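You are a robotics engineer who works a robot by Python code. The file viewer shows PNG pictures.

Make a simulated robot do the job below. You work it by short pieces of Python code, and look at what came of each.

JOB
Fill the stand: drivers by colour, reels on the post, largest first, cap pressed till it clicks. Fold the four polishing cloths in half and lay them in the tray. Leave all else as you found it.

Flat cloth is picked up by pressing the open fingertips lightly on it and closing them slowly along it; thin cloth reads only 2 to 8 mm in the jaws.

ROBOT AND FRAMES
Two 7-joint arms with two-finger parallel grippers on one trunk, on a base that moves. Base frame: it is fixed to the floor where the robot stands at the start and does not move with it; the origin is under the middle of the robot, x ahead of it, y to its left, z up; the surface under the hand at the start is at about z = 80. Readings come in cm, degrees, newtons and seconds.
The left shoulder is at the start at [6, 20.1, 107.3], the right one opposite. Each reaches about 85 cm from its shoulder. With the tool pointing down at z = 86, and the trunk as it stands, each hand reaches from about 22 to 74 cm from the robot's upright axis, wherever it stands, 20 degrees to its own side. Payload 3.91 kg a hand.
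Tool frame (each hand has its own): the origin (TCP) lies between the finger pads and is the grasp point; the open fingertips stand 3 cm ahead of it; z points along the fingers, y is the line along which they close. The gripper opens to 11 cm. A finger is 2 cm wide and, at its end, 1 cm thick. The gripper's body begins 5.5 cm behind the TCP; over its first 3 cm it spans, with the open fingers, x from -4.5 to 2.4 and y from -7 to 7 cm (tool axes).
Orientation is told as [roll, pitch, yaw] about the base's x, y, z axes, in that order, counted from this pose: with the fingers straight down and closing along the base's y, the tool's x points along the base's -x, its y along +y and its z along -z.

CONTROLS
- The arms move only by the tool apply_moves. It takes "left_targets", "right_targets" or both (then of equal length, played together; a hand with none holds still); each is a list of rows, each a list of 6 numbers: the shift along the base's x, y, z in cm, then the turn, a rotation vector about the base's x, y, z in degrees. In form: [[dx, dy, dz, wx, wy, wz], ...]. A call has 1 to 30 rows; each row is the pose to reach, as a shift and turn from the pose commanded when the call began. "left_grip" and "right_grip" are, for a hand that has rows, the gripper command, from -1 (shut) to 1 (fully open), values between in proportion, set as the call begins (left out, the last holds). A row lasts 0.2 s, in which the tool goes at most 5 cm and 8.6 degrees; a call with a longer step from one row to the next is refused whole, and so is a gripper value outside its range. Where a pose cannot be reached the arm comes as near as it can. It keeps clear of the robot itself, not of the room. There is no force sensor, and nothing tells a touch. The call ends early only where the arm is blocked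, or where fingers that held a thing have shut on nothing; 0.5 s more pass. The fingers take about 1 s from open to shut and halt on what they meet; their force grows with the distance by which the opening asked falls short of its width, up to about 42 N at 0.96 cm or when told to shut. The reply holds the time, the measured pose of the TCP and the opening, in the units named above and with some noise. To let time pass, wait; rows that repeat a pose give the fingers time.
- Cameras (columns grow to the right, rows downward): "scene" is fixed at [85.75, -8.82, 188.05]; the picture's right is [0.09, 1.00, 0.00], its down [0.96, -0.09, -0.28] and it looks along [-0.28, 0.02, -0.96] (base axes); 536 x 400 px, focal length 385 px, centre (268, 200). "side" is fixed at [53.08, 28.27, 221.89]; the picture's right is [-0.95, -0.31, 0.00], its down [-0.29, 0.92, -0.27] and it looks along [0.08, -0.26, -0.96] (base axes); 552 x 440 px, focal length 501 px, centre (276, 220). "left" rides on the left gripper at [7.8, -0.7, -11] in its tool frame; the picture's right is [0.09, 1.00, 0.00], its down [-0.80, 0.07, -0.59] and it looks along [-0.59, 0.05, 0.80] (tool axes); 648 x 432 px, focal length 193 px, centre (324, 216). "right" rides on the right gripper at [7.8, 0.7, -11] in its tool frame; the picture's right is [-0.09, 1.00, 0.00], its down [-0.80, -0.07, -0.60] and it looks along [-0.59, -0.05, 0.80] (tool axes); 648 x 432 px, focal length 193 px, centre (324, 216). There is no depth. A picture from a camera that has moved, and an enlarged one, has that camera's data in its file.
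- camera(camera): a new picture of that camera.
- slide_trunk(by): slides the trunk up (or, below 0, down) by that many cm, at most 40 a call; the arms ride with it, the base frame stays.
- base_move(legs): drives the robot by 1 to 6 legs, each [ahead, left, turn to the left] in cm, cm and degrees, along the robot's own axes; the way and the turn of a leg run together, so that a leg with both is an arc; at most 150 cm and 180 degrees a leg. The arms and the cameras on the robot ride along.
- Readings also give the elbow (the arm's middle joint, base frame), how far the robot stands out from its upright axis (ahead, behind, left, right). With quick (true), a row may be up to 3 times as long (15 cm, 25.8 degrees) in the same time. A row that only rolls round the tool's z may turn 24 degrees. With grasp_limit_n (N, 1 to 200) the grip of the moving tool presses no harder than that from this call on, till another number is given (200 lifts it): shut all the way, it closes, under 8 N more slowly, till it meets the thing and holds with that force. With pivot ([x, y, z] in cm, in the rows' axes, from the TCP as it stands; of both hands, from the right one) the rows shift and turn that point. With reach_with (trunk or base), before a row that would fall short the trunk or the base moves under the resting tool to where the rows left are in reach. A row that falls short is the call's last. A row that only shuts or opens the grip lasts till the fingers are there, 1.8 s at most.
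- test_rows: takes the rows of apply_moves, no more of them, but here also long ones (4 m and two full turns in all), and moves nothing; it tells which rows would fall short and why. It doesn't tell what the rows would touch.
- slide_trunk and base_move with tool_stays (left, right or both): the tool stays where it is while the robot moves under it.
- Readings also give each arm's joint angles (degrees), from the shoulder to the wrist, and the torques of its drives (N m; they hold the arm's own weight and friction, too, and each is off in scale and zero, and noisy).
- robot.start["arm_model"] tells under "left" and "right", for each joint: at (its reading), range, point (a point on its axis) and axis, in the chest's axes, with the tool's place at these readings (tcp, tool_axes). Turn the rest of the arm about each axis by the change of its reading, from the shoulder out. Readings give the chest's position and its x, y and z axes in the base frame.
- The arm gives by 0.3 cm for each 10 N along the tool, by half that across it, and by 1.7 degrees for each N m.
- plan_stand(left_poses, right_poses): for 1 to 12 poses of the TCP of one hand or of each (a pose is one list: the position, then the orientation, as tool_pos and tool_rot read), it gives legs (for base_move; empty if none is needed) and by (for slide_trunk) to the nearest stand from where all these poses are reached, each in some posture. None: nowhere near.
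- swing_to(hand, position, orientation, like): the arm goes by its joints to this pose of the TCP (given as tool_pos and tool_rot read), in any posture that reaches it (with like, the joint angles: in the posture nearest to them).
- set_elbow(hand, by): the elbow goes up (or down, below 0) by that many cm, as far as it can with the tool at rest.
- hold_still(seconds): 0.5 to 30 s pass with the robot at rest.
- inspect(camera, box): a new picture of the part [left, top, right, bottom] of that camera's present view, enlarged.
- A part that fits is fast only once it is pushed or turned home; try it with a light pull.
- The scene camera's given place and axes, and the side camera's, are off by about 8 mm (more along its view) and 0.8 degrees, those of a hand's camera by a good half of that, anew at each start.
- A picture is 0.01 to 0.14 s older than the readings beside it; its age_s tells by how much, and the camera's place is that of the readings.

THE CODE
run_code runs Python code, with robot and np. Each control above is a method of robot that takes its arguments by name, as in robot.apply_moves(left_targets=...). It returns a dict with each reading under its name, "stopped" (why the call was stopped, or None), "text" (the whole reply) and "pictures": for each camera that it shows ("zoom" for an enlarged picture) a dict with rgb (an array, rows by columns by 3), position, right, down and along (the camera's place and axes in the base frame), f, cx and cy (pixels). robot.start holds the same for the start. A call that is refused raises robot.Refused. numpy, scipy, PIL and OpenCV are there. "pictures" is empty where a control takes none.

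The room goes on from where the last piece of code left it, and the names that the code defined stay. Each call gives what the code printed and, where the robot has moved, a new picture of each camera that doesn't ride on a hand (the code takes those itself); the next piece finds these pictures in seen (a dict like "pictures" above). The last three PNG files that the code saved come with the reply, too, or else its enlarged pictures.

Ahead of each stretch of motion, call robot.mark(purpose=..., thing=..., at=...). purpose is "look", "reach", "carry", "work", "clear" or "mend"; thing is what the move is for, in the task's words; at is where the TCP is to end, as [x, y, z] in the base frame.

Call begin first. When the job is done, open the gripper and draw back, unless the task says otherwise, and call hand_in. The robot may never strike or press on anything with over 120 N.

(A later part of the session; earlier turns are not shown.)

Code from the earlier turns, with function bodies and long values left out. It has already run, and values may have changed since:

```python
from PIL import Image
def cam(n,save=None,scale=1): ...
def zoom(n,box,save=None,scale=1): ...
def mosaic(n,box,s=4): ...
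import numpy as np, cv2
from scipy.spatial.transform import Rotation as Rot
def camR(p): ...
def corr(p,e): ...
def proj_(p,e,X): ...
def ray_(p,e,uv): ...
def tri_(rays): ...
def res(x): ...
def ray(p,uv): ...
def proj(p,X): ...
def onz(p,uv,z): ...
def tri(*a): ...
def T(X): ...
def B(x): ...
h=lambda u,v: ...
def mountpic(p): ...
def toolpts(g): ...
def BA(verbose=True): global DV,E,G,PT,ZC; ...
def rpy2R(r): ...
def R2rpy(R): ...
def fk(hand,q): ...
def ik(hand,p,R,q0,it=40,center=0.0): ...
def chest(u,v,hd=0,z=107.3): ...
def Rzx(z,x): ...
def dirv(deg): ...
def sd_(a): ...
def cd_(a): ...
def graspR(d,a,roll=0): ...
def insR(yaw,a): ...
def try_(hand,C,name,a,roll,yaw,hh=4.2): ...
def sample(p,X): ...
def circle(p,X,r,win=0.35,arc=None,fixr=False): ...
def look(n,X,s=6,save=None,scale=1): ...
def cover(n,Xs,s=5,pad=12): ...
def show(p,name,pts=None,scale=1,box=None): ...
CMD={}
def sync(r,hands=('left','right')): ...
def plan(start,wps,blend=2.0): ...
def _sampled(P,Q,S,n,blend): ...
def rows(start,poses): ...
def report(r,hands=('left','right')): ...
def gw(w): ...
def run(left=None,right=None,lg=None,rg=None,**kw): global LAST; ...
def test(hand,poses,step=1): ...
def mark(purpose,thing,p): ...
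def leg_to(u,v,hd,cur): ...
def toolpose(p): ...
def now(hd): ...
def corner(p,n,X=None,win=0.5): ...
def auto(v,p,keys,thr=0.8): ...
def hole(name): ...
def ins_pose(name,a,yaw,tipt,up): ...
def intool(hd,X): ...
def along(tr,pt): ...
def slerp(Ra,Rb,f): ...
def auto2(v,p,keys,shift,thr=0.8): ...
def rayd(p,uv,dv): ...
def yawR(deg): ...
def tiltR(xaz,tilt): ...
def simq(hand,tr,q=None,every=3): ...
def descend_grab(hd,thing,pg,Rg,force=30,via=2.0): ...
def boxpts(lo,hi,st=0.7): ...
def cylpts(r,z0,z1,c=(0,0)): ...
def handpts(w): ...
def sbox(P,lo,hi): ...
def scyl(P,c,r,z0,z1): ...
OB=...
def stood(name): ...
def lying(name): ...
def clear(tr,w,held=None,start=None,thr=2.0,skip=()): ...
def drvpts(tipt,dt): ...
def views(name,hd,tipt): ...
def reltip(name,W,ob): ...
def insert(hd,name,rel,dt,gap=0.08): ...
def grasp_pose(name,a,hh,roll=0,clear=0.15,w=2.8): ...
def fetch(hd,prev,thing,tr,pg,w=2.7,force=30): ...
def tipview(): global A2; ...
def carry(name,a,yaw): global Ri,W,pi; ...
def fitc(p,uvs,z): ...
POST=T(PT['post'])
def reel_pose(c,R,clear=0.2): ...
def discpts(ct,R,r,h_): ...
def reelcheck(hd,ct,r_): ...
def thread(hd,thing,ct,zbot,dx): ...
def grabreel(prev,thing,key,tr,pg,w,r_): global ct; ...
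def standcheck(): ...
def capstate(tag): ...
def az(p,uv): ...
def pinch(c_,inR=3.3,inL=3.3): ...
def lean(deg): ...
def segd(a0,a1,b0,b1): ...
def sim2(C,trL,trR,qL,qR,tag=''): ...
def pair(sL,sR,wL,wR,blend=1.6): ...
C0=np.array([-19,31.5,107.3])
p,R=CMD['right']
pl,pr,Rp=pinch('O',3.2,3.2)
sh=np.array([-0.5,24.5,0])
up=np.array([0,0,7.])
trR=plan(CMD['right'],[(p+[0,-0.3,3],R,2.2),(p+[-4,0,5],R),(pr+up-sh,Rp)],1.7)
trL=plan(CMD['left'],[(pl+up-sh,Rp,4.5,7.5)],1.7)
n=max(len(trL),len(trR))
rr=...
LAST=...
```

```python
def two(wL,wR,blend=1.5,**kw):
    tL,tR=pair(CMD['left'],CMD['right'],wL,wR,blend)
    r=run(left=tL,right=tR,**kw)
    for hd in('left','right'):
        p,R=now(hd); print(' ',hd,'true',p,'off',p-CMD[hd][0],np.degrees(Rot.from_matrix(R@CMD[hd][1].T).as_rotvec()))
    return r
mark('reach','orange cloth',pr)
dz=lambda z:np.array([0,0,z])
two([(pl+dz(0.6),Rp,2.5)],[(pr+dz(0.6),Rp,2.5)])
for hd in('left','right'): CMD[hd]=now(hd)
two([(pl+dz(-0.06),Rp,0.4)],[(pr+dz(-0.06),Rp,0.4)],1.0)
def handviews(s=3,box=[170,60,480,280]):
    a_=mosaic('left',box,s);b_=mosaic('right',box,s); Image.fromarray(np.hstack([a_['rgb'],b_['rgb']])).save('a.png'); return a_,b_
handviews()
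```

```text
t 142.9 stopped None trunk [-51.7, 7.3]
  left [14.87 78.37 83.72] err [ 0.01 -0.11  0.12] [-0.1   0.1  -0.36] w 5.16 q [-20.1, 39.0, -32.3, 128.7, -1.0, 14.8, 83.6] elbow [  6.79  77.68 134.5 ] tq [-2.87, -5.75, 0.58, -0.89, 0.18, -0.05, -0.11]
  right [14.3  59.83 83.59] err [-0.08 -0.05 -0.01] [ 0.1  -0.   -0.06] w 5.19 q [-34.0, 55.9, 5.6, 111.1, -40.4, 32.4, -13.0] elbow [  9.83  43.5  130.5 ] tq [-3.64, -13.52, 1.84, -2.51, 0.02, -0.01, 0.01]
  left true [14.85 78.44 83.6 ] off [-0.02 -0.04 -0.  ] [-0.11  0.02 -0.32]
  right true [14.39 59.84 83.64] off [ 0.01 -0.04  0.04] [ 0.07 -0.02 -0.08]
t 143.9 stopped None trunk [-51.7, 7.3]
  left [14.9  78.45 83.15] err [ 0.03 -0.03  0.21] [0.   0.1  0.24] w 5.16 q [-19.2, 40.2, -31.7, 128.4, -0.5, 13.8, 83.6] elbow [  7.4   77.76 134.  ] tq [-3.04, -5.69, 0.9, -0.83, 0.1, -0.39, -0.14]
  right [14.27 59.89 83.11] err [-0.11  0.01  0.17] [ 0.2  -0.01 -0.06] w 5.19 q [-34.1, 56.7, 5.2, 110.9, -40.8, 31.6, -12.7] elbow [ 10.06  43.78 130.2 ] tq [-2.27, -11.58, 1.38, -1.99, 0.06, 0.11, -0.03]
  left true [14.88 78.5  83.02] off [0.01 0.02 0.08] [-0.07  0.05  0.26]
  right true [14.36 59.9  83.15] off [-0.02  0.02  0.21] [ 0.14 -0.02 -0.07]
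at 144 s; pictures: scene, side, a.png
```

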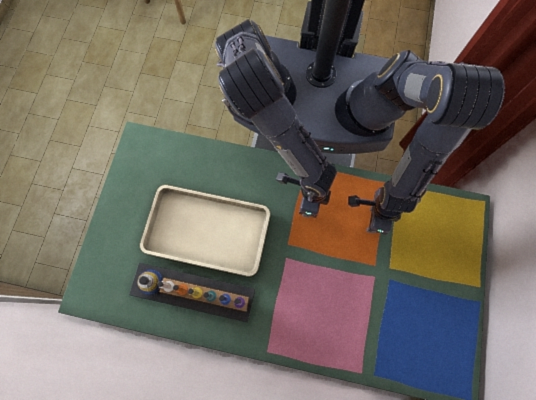

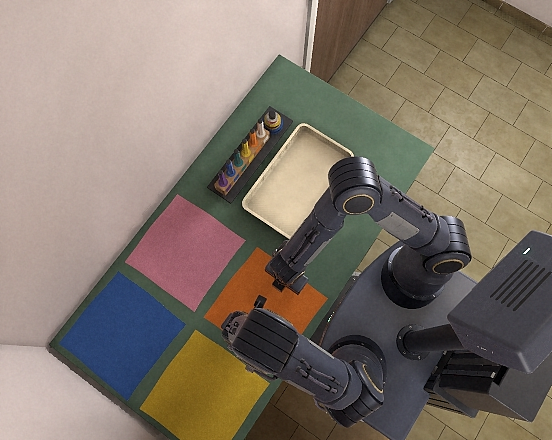

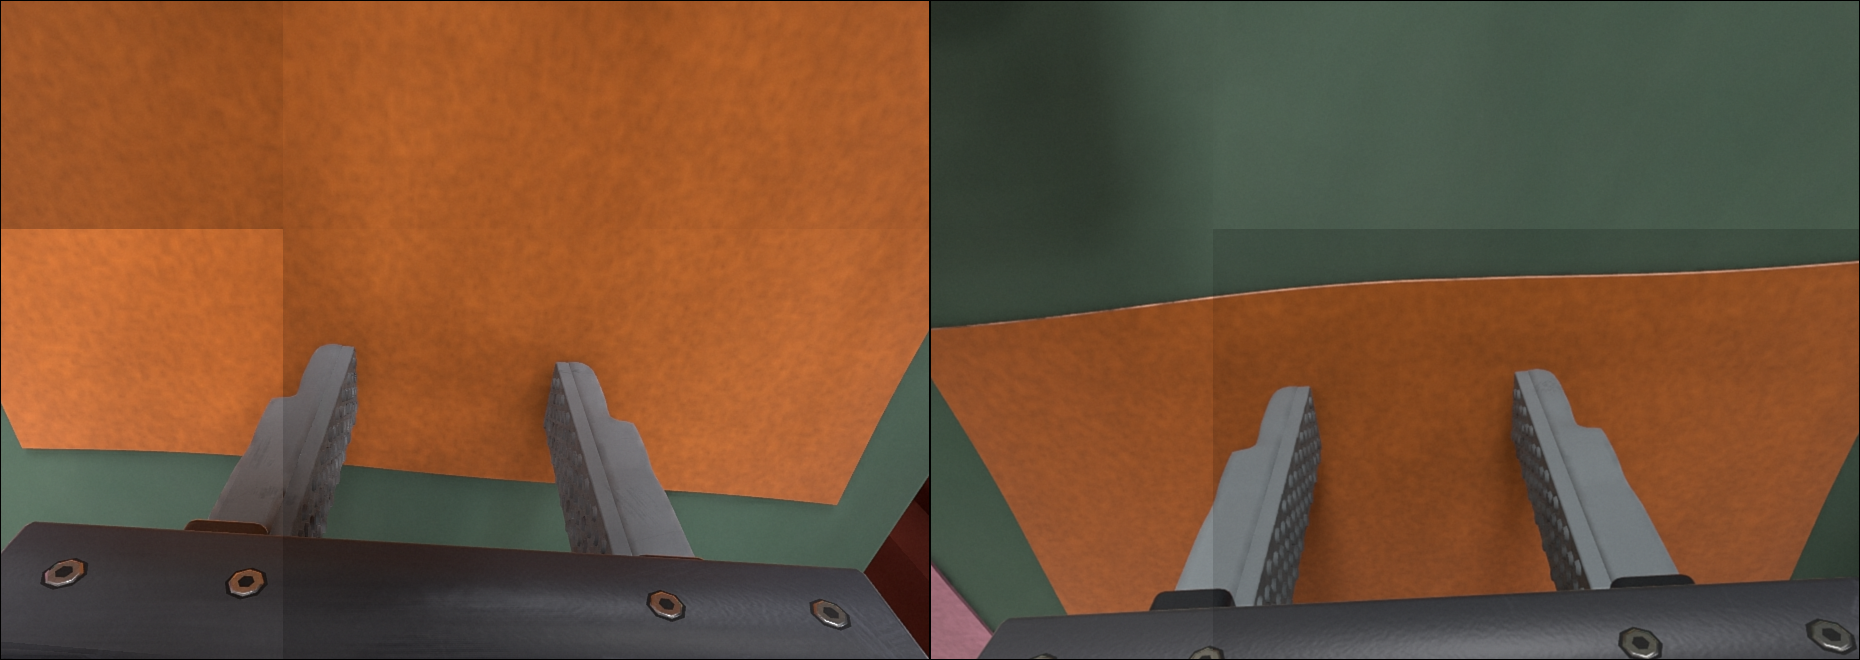

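```python
mark('work','orange cloth',pr)
pL,RL=CMD['left']; pR,RR=CMD['right']
r=run(left=[(pL+dz(-0.1),RL)]*8,right=[(pR,RR)]*8,lg=0,rg=0,grasp_limit_n=7.5)
for hd in('left','right'):
    p,R=now(hd); print(hd,p,p-CMD[hd][0])
handviews(); q=look('scene',B([15,69,80]),3,'b.png',2)
```

```text
t 146.5 stopped None trunk [-51.7, 7.3]
  left [14.96 78.45 83.13] err [ 0.09 -0.03  0.29] [-0.   -0.1   0.24] w 2.93 q [-19.1, 40.2, -31.7, 128.4, -0.4, 13.7, 83.5] elbow [  7.4   77.76 134.  ] tq [-2.63, -5.32, -0.17, -0.45, 0.04, 0.01, -0.08]
  right [14.35 59.9  83.11] err [-0.03  0.02  0.17] [0.2  0.09 0.04] w 2.23 q [-33.9, 56.8, 5.4, 110.7, -40.7, 31.9, -13.0] elbow [ 10.16  43.81 130.1 ] tq [-3.27, -11.4, 0.65, -1.5, -0.09, -0.09, 0.06]
left [14.93 78.52 83.01] [0.07 0.04 0.17]
right [14.42 59.91 83.15] [0.03 0.03 0.21]
at 146 s; pictures: scene, side, a.png, b.png
```

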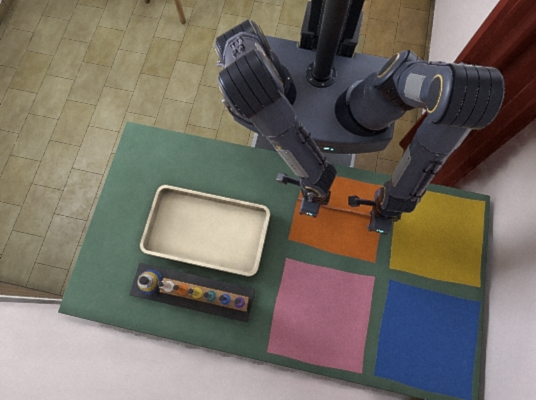

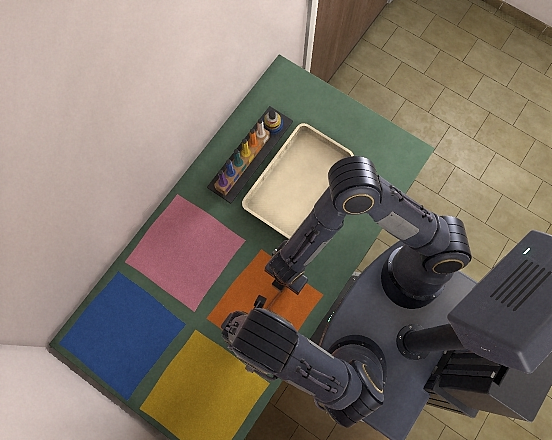

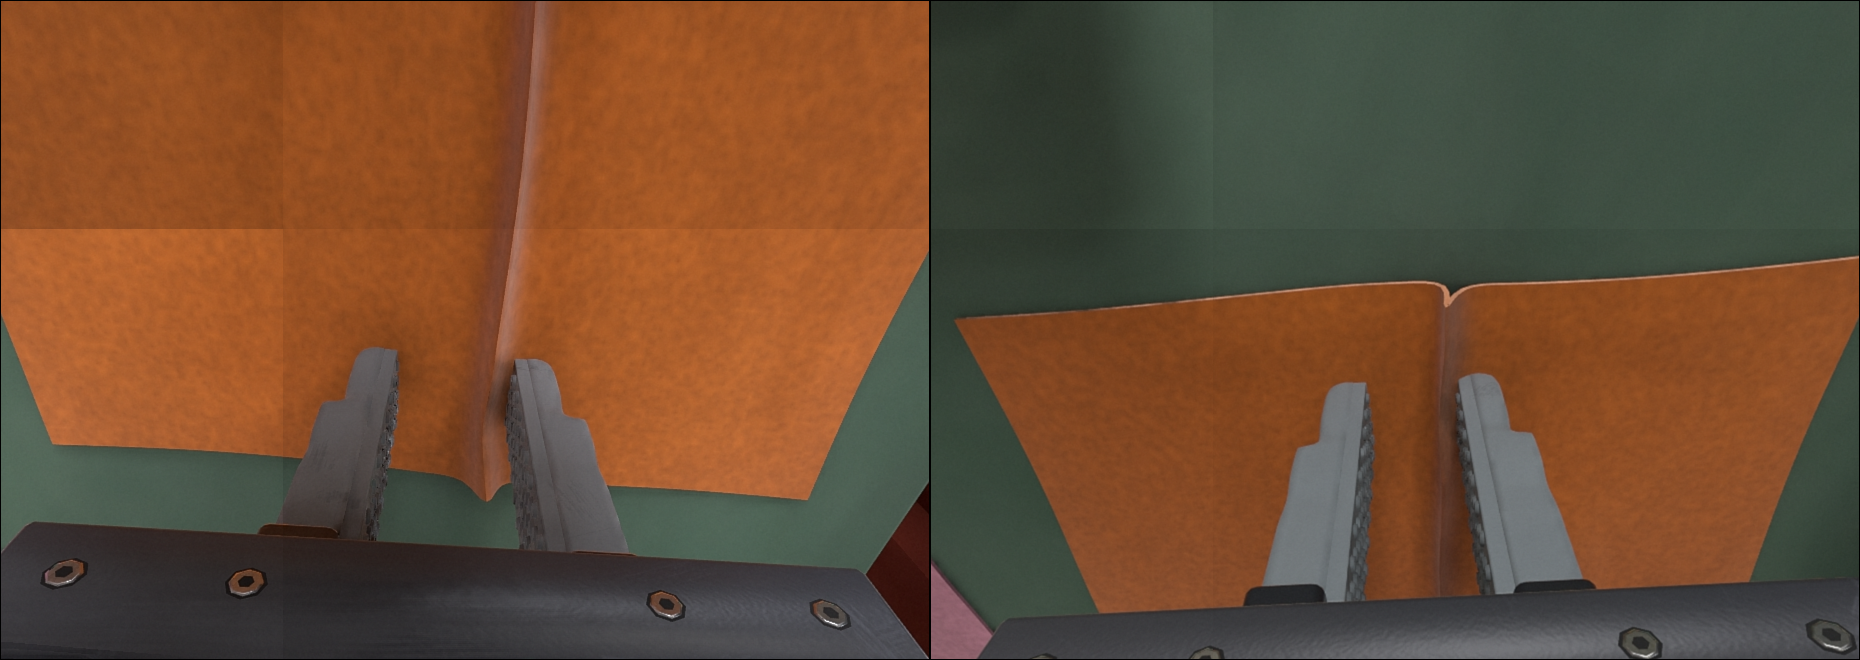

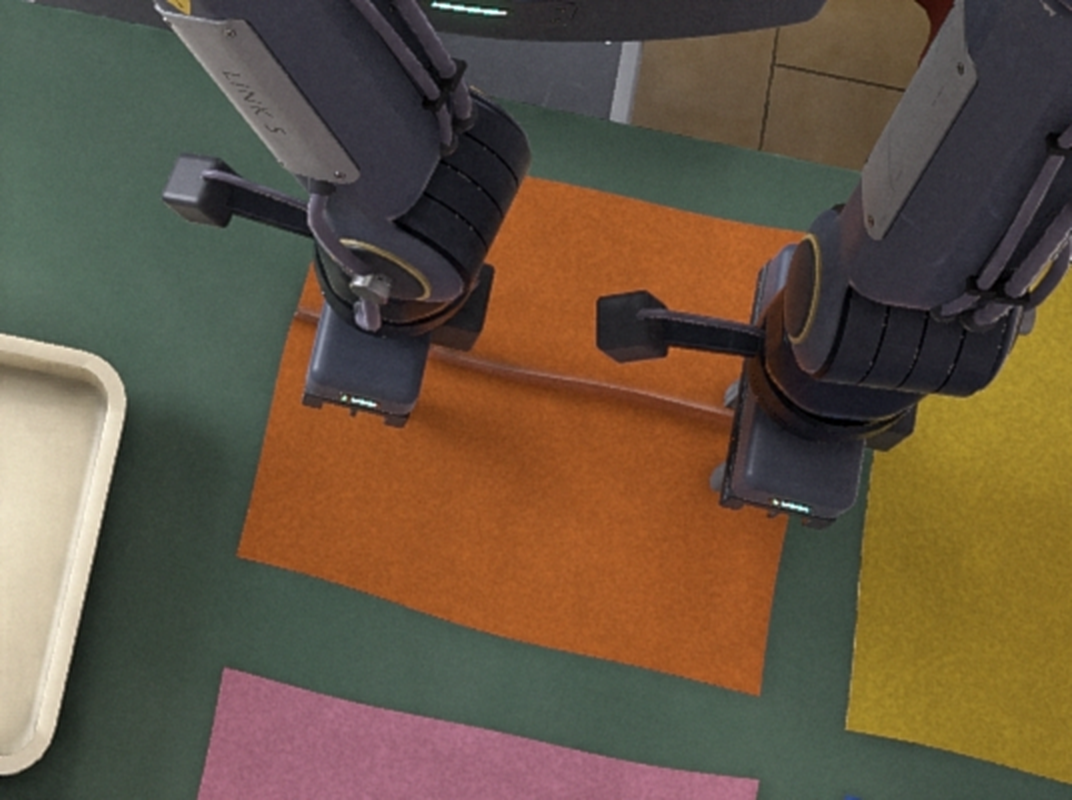

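```python
r=run(left=[CMD['left']],right=[CMD['right']],lg=0,rg=0,grasp_limit_n=16)
for hd in('left','right'):
    p,R=now(hd); print(hd,p,p-CMD[hd][0])
handviews(); q=look('scene',B([15,69,80]),3,'b.png',2)
```

```text
t 147.4 stopped None trunk [-51.7, 7.3]
  left [14.87 78.45 83.13] err [ 0.   -0.03  0.29] [-0.   -0.1   0.24] w 1.51 q [-19.2, 40.2, -31.8, 128.5, -0.4, 13.5, 83.5] elbow [  7.4   77.76 134.  ] tq [-2.38, -5.73, -0.12, -0.17, -0.04, 0.06, -0.14]
  right [14.22 59.92 83.11] err [-0.16  0.04  0.17] [0.11 0.3  0.14] w 1.04 q [-33.8, 56.8, 5.5, 110.6, -40.5, 32.1, -13.2] elbow [ 10.19  43.71 130.1 ] tq [-2.42, -11.83, 0.2, -3.09, -0.39, -0.17, -0.02]
left [14.79 78.5  83.01] [-0.07  0.02  0.17]
right [14.29 59.92 83.16] [-0.09  0.04  0.22]
at 148 s; pictures: scene, side, a.png, b.png
```

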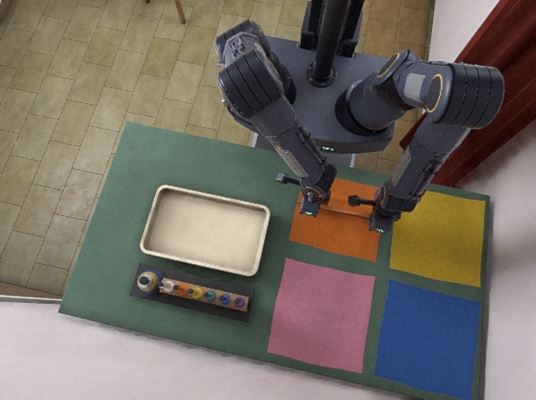

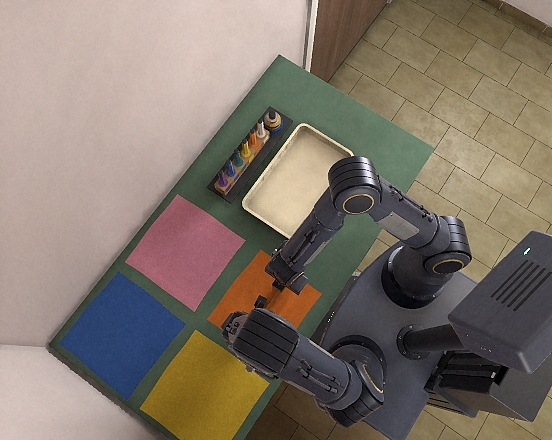

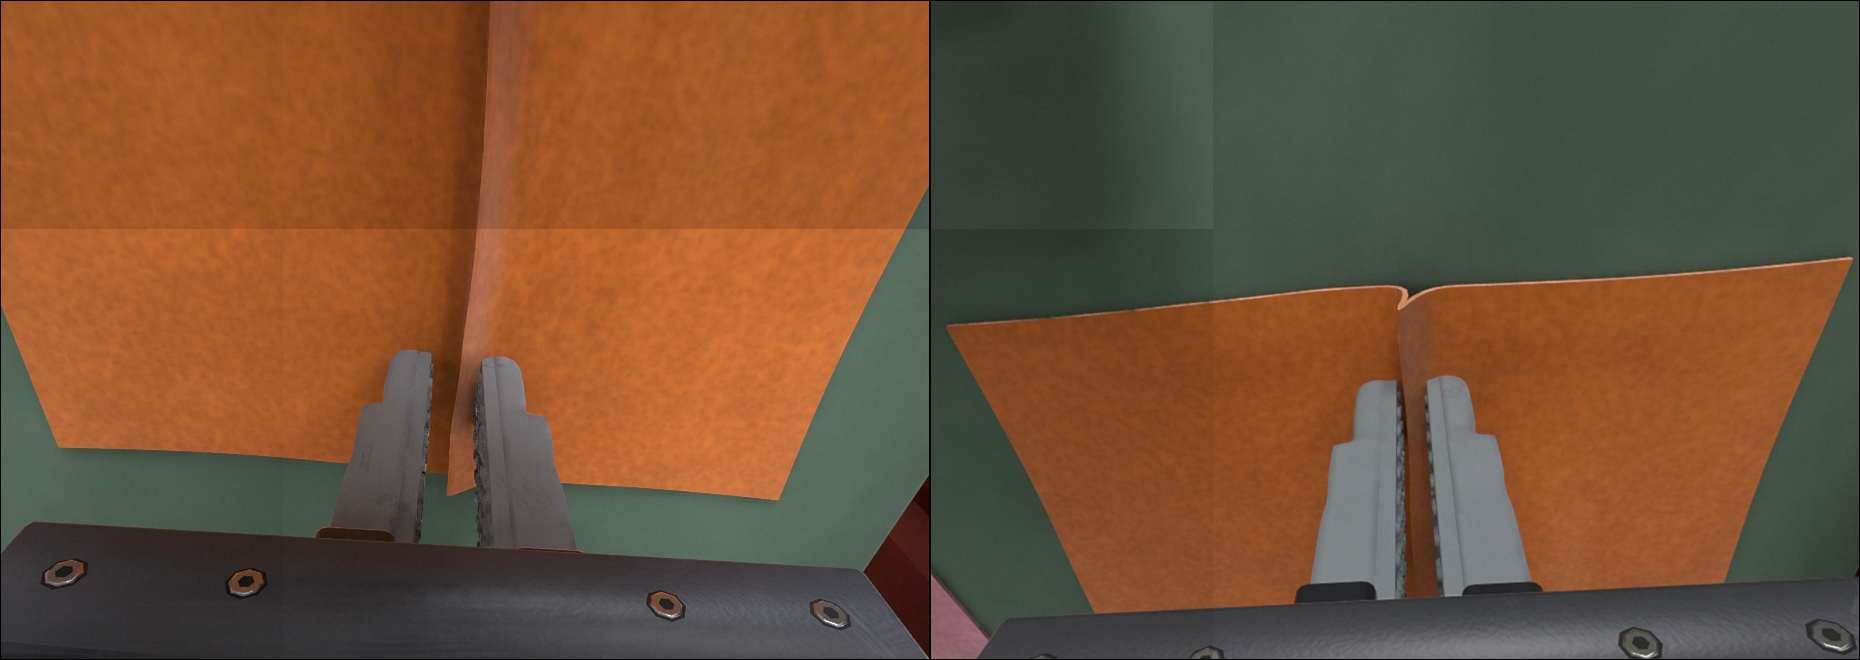

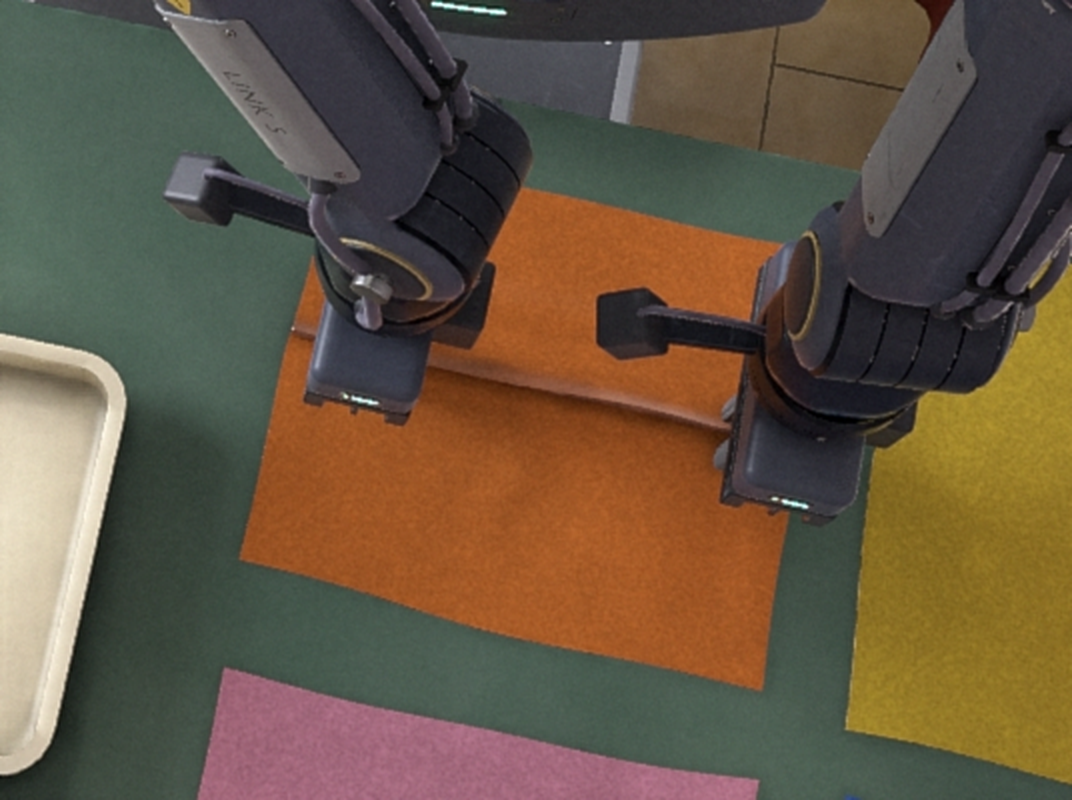

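```python
pL,RL=CMD['left']; pR,RR=CMD['right']
r=run(left=[(pL+dz(0.1),RL)]*5,right=[(pR+dz(0.12),RR)]*5,lg=0,rg=0)
for hd in('left','right'):
    p,R=now(hd); print(hd,p,p-CMD[hd][0])
a_,b_=handviews(); q=look('scene',B([15,69,80]),3,'b.png',2)
```

```text
t 148.9 stopped None trunk [-51.7, 7.3]
  left [14.87 78.44 83.14] err [ 0.01 -0.04  0.2 ] [0.   0.1  0.24] w 0.23 q [-19.3, 40.2, -31.8, 128.5, -0.4, 13.7, 83.6] elbow [  7.43  77.66 134.  ] tq [-3.38, -6.08, -0.72, -1.14, 0.03, -0.33, -0.07]
  right [14.17 59.92 83.11] err [-0.21  0.04  0.05] [0.2  0.1  0.14] w 0.23 q [-34.1, 56.7, 5.3, 110.9, -40.8, 31.7, -12.8] elbow [ 10.06  43.78 130.2 ] tq [-2.98, -12.27, 0.48, -3.18, -0.35, -0.07, 0.01]
left [14.83 78.48 83.01] [-0.04 -0.    0.07]
right [14.25 59.93 83.15] [-0.13  0.05  0.09]
at 149 s; pictures: scene, side, a.png, b.png
```

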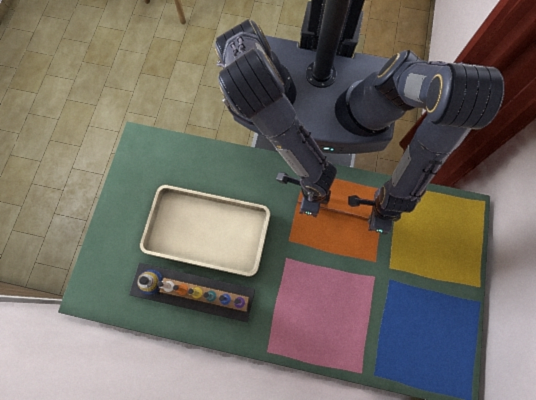

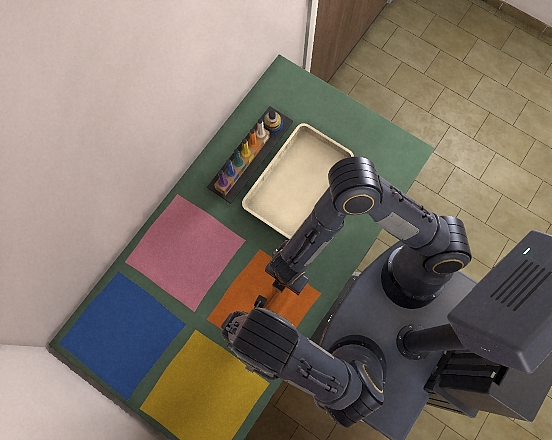

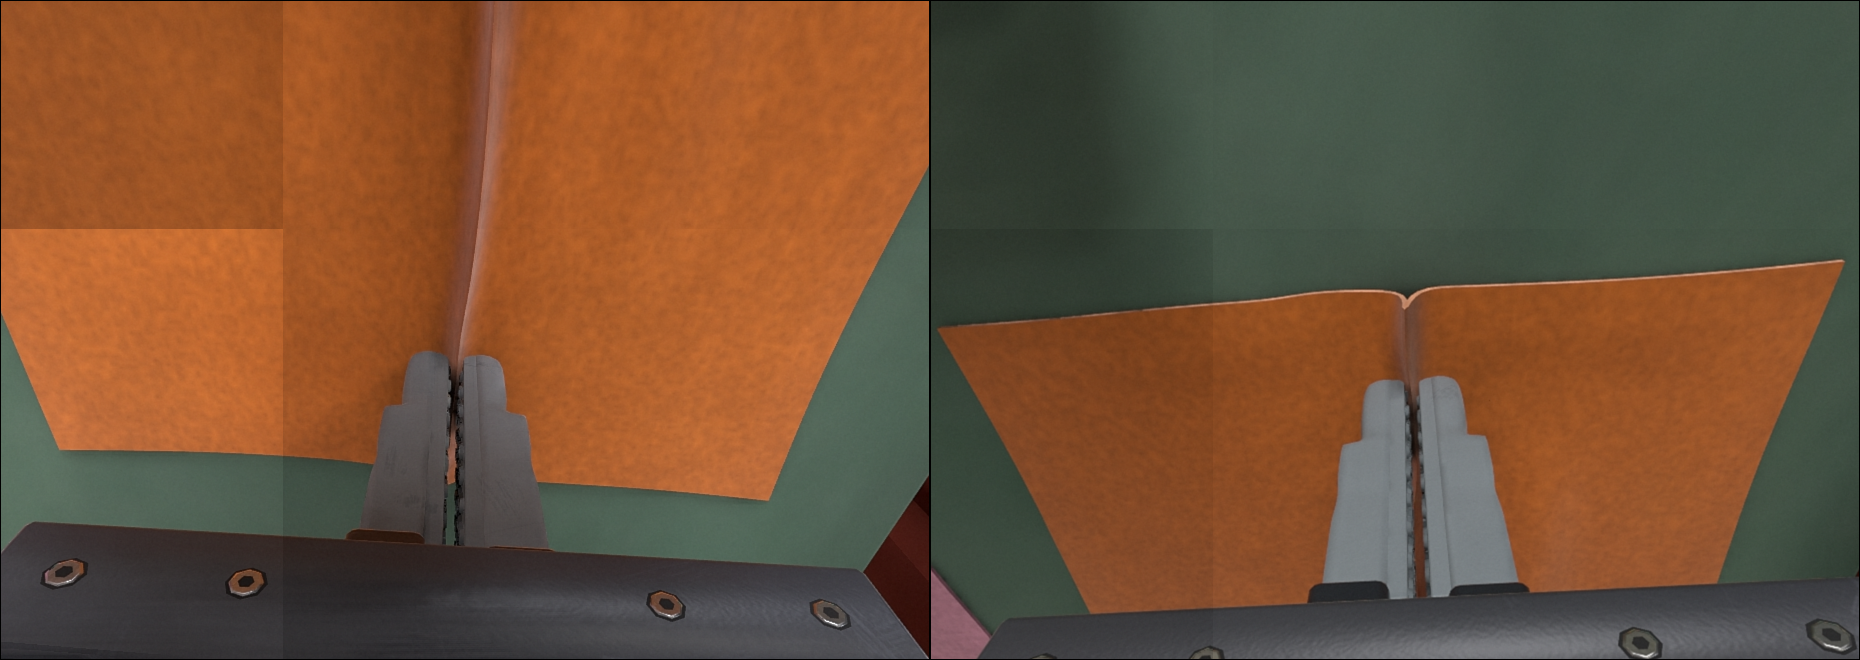

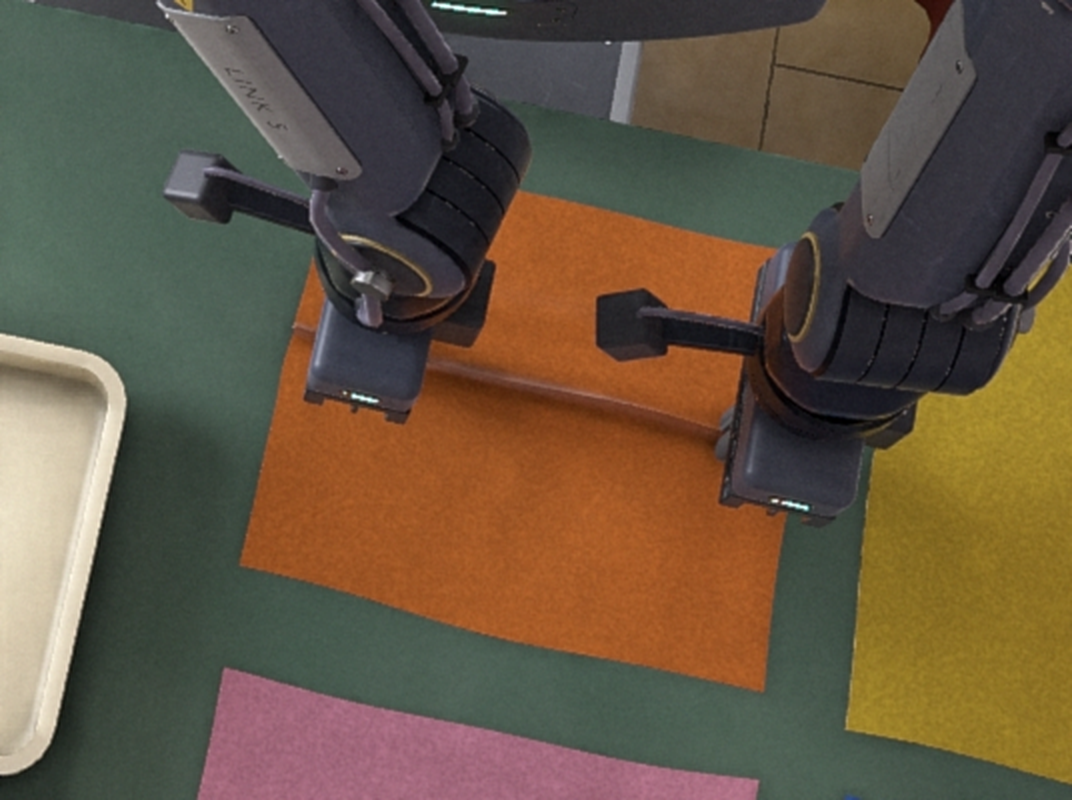

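```python
for nm,p_,uv in(('L far',a_,(59,450)),('L near',a_,(768,500)),('R far',b_,(939-930,328)),('R near',b_,(1843-930,261))): print(nm,T(onz(p_,uv,80.05)))
print('crest R',[T(onz(b_,(1406-930,306),z)) for z in(80.5,81,81.5)],'foot',T(onz(b_,(1406-930,290),80.05)))
Z1=zoom('right',[280,120,388,192],'c.png',2)
```

```text
L far [26.39 81.26 80.05]
L near [ 4.68 81.91 80.05]
R far [25.9  56.38 80.05]
R near [ 4.04 57.03 80.05]
crest R [array([14.17, 56.87, 80.5 ]), array([14.16, 56.68, 81.  ]), array([14.14, 56.5 , 81.5 ])] foot [14.14 56.65 80.05]
at 149 s; pictures: c.png
```

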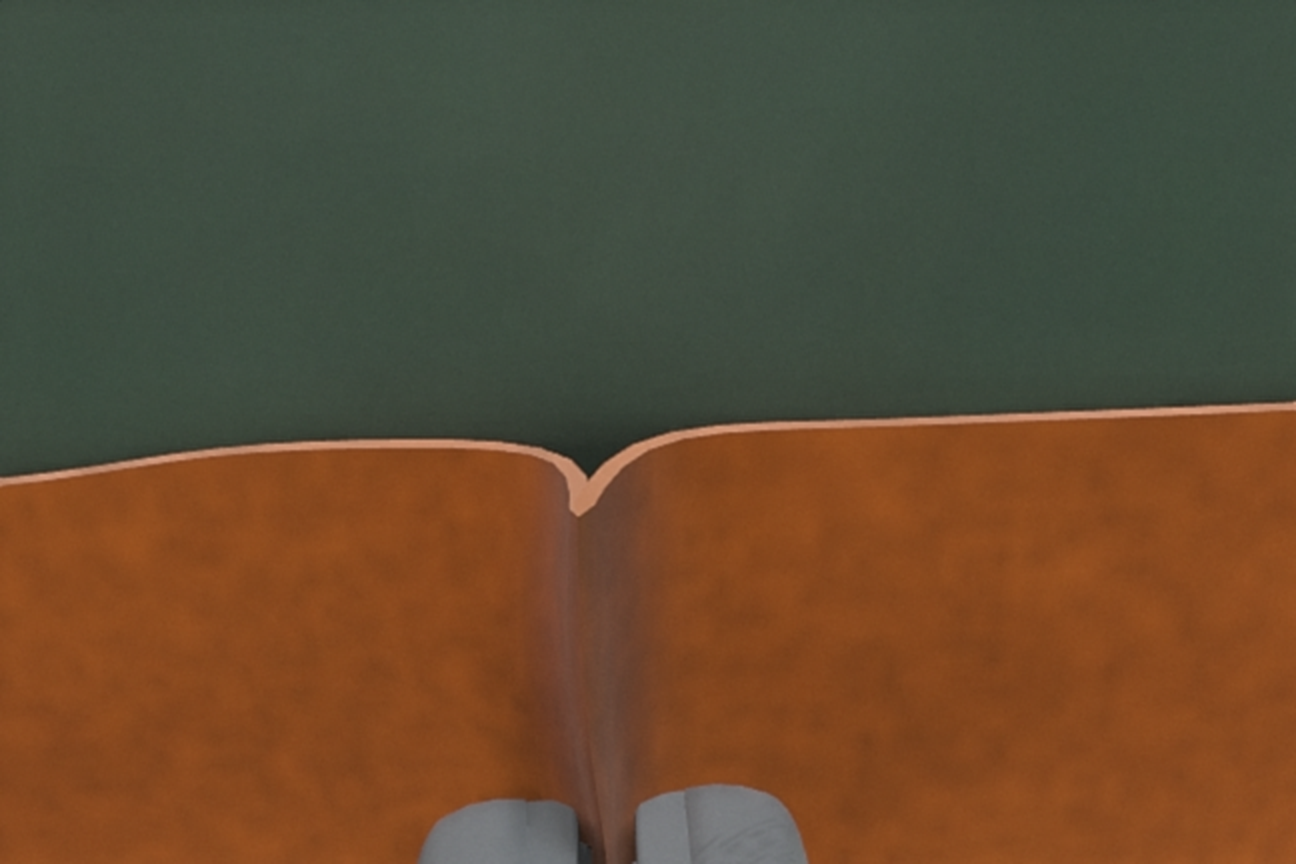

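```python
for hd in('left','right'): CMD[hd]=now(hd)
pL,RL=CMD['left']; pR,RR=CMD['right']; sep=np.linalg.norm((pL-pR)[:2]); print(sep)
VC=33.05
f=lambda u,z,s:np.array([u,VC+s*sep/2,z])
R0_=lean(0)
wL=[(pL+dz(2),RL,1.2),(pL+dz(11),RL,2.5),(pL+[2,-5,16],RL,3.5),(f(31,99.5,1)+[0,6,0],R0_,4),(f(33,98.5,1),R0_,2.5)]
wR=[(pR+dz(2),RR),(pR+dz(11),RR),(pR+[2,-5,16],RR),(f(31,99.5,-1)+[0,6,0],R0_),(f(33,98.5,-1),R0_)]
def test2(wL,wR,blend=1.5):
    tL,tR=pair(CMD['left'],CMD['right'],wL,wR,blend)
    rr=robot.test_rows(left_targets=rows(CMD['left'],tL),right_targets=rows(CMD['right'],tR)); print(len(tL),rr['text']); 
    clear(tL,2,None,CMD['left'],thr=1.5);clear(tR,2,None,CMD['right'],thr=1.5)
    return 'every' in rr['text']
if test2(wL,wR,2.2):
    mark('carry','orange cloth',wR[-1][0])
    two(wL,wR,2.2)
    handviews(2,[100,0,548,280]); look('scene',B([30,33,86]),3,'b.png',2); look('side',B([30,33,86]),3,'c.png',2)
```

```text
18.55093044942317
20 every row is in reach
rows 20 clear: {('fingers', 'table'): (0.15, 0.3)}
rows 20 clear: {('fingers', 'table'): (0.28, 0.3)}
t 154.0 stopped None trunk [-51.7, 7.3]
  left [33.12 42.12 98.53] err [ 0.12 -0.21  0.03] [ 0.4  -0.1  -0.15] w 0.23 q [-49.5, 67.8, -29.0, 52.9, 10.3, 74.7, 121.0] elbow [  7.03  57.59 127.5 ] tq [-4.85, -13.18, -1.45, -4.15, 0.06, -0.03, -0.1]
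  right [33.07 23.73 98.28] err [ 0.07 -0.04 -0.22] [-0.3  -0.1  -0.35] w 0.2 q [13.2, 33.3, 7.8, 82.5, -27.5, 64.4, -84.6] elbow [  4.64  21.66 132.4 ] tq [-4.76, -14.04, 2.38, -4.91, -0.05, -0.06, 0.05]
  left true [33.09 42.17 98.4 ] off [ 0.09 -0.15 -0.1 ] [ 0.38 -0.09 -0.14]
  right true [33.14 23.74 98.31] off [ 0.14 -0.03 -0.19] [-0.4  -0.12 -0.3 ]
at 154 s; pictures: scene, side, a.png, b.png, c.png
```

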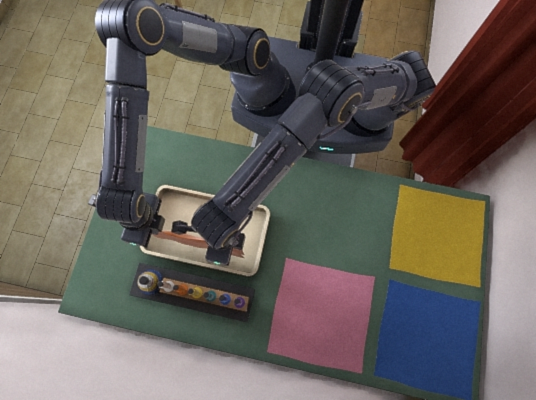

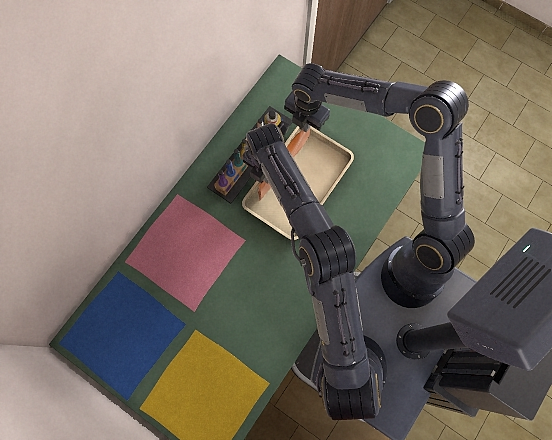

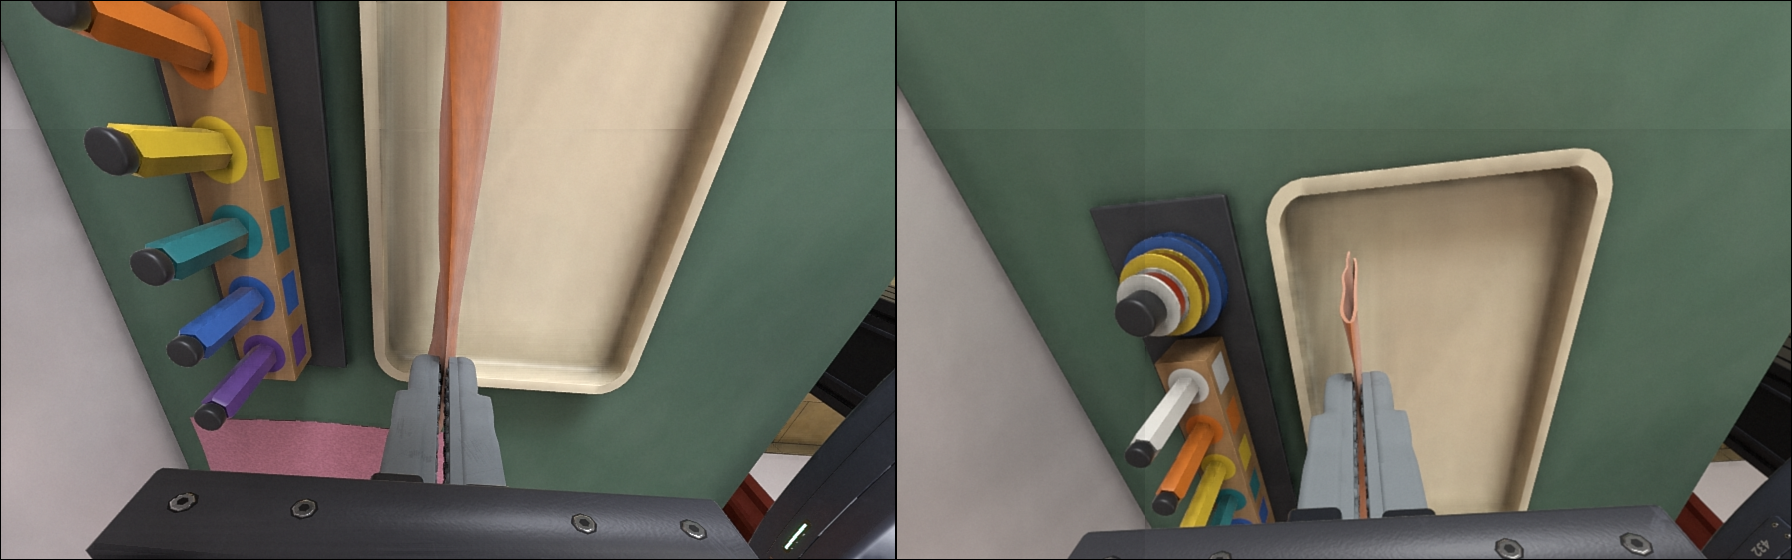

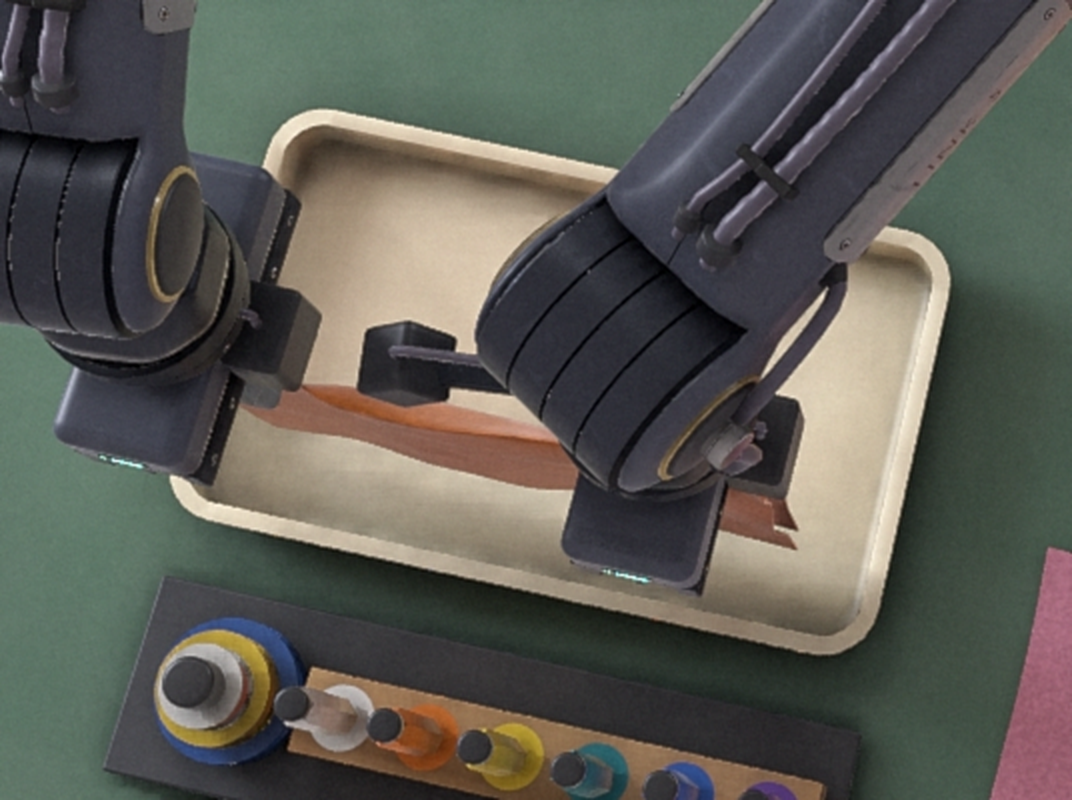

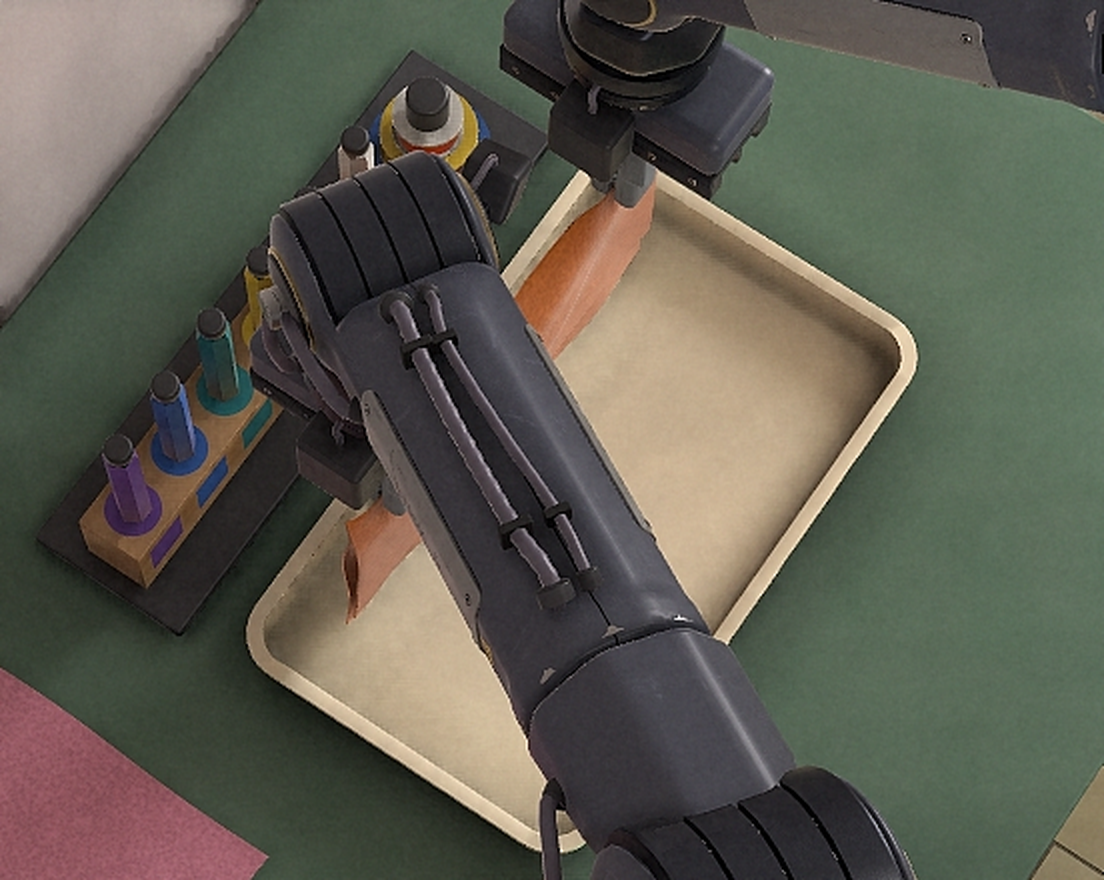

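```python
def tipw(u,z,ln,s,v=None):
    R=lean(ln); w=(np.array([u,VC+s*sep/2,z])-3*R[:,2],R); return w+((v,) if v else ())
def laypath(path): return [tipw(*q[:3],1,q[3]) for q in path],[tipw(*q[:3],-1,q[3]) for q in path]
for hd in('left','right'): CMD[hd]=now(hd)
path=[(35.4,93.2,0,1.5),(35.2,92.1,0,1.0),(32.8,90.4,2,1.3),(29.5,87.7,7,1.5),(26,84.5,13,1.5),(23.1,81.5,18,1.3)]
wL,wR=laypath(path)
if test2(wL,wR,1.6):
    mark('work','orange cloth',wR[-1][0])
    two(wL,wR,1.6)
    a_,b_=handviews(2,[100,0,548,280]); look('scene',B([28,33,81]),3,'b.png',2); look('side',B([28,33,81]),3,'c.png',2)
```

```text
17 every row is in reach
rows 17 clear: {('fingers', 'tray'): (0.48, 17), ('fingers', 'table'): (0.92, 17)}
rows 17 clear: {('fingers', 'tray'): (0.48, 17), ('fingers', 'table'): (0.92, 17)}
t 158.9 stopped None trunk [-51.7, 7.3]
  left [22.09 42.39 84.55] err [-0.08  0.07  0.2 ] [-0.3   0.   -0.05] w 0.23 q [-69.7, 70.4, -32.7, 95.1, 11.6, 24.3, 132.1] elbow [ -2.28  51.43 128.2 ] tq [-2.8, -10.47, -3.28, -2.41, -0.08, -0.1, -0.02]
  right [22.07 23.77 84.42] err [-0.1  -0.01  0.07] [0.5  0.1  0.15] w 0.2 q [9.3, 32.2, -15.7, 122.4, -48.3, 3.3, -66.6] elbow [  4.39  22.83 133.2 ] tq [-2.9, -11.14, 0.75, -2.57, 0.02, -0.3, 0.01]
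  left true [22.06 42.45 84.43] off [-0.11  0.13  0.08] [-0.37 -0.02 -0.  ]
  right true [22.13 23.77 84.48] off [-0.04 -0.01  0.13] [0.45 0.07 0.13]
at 159 s; pictures: scene, side, a.png, b.png, c.png
```

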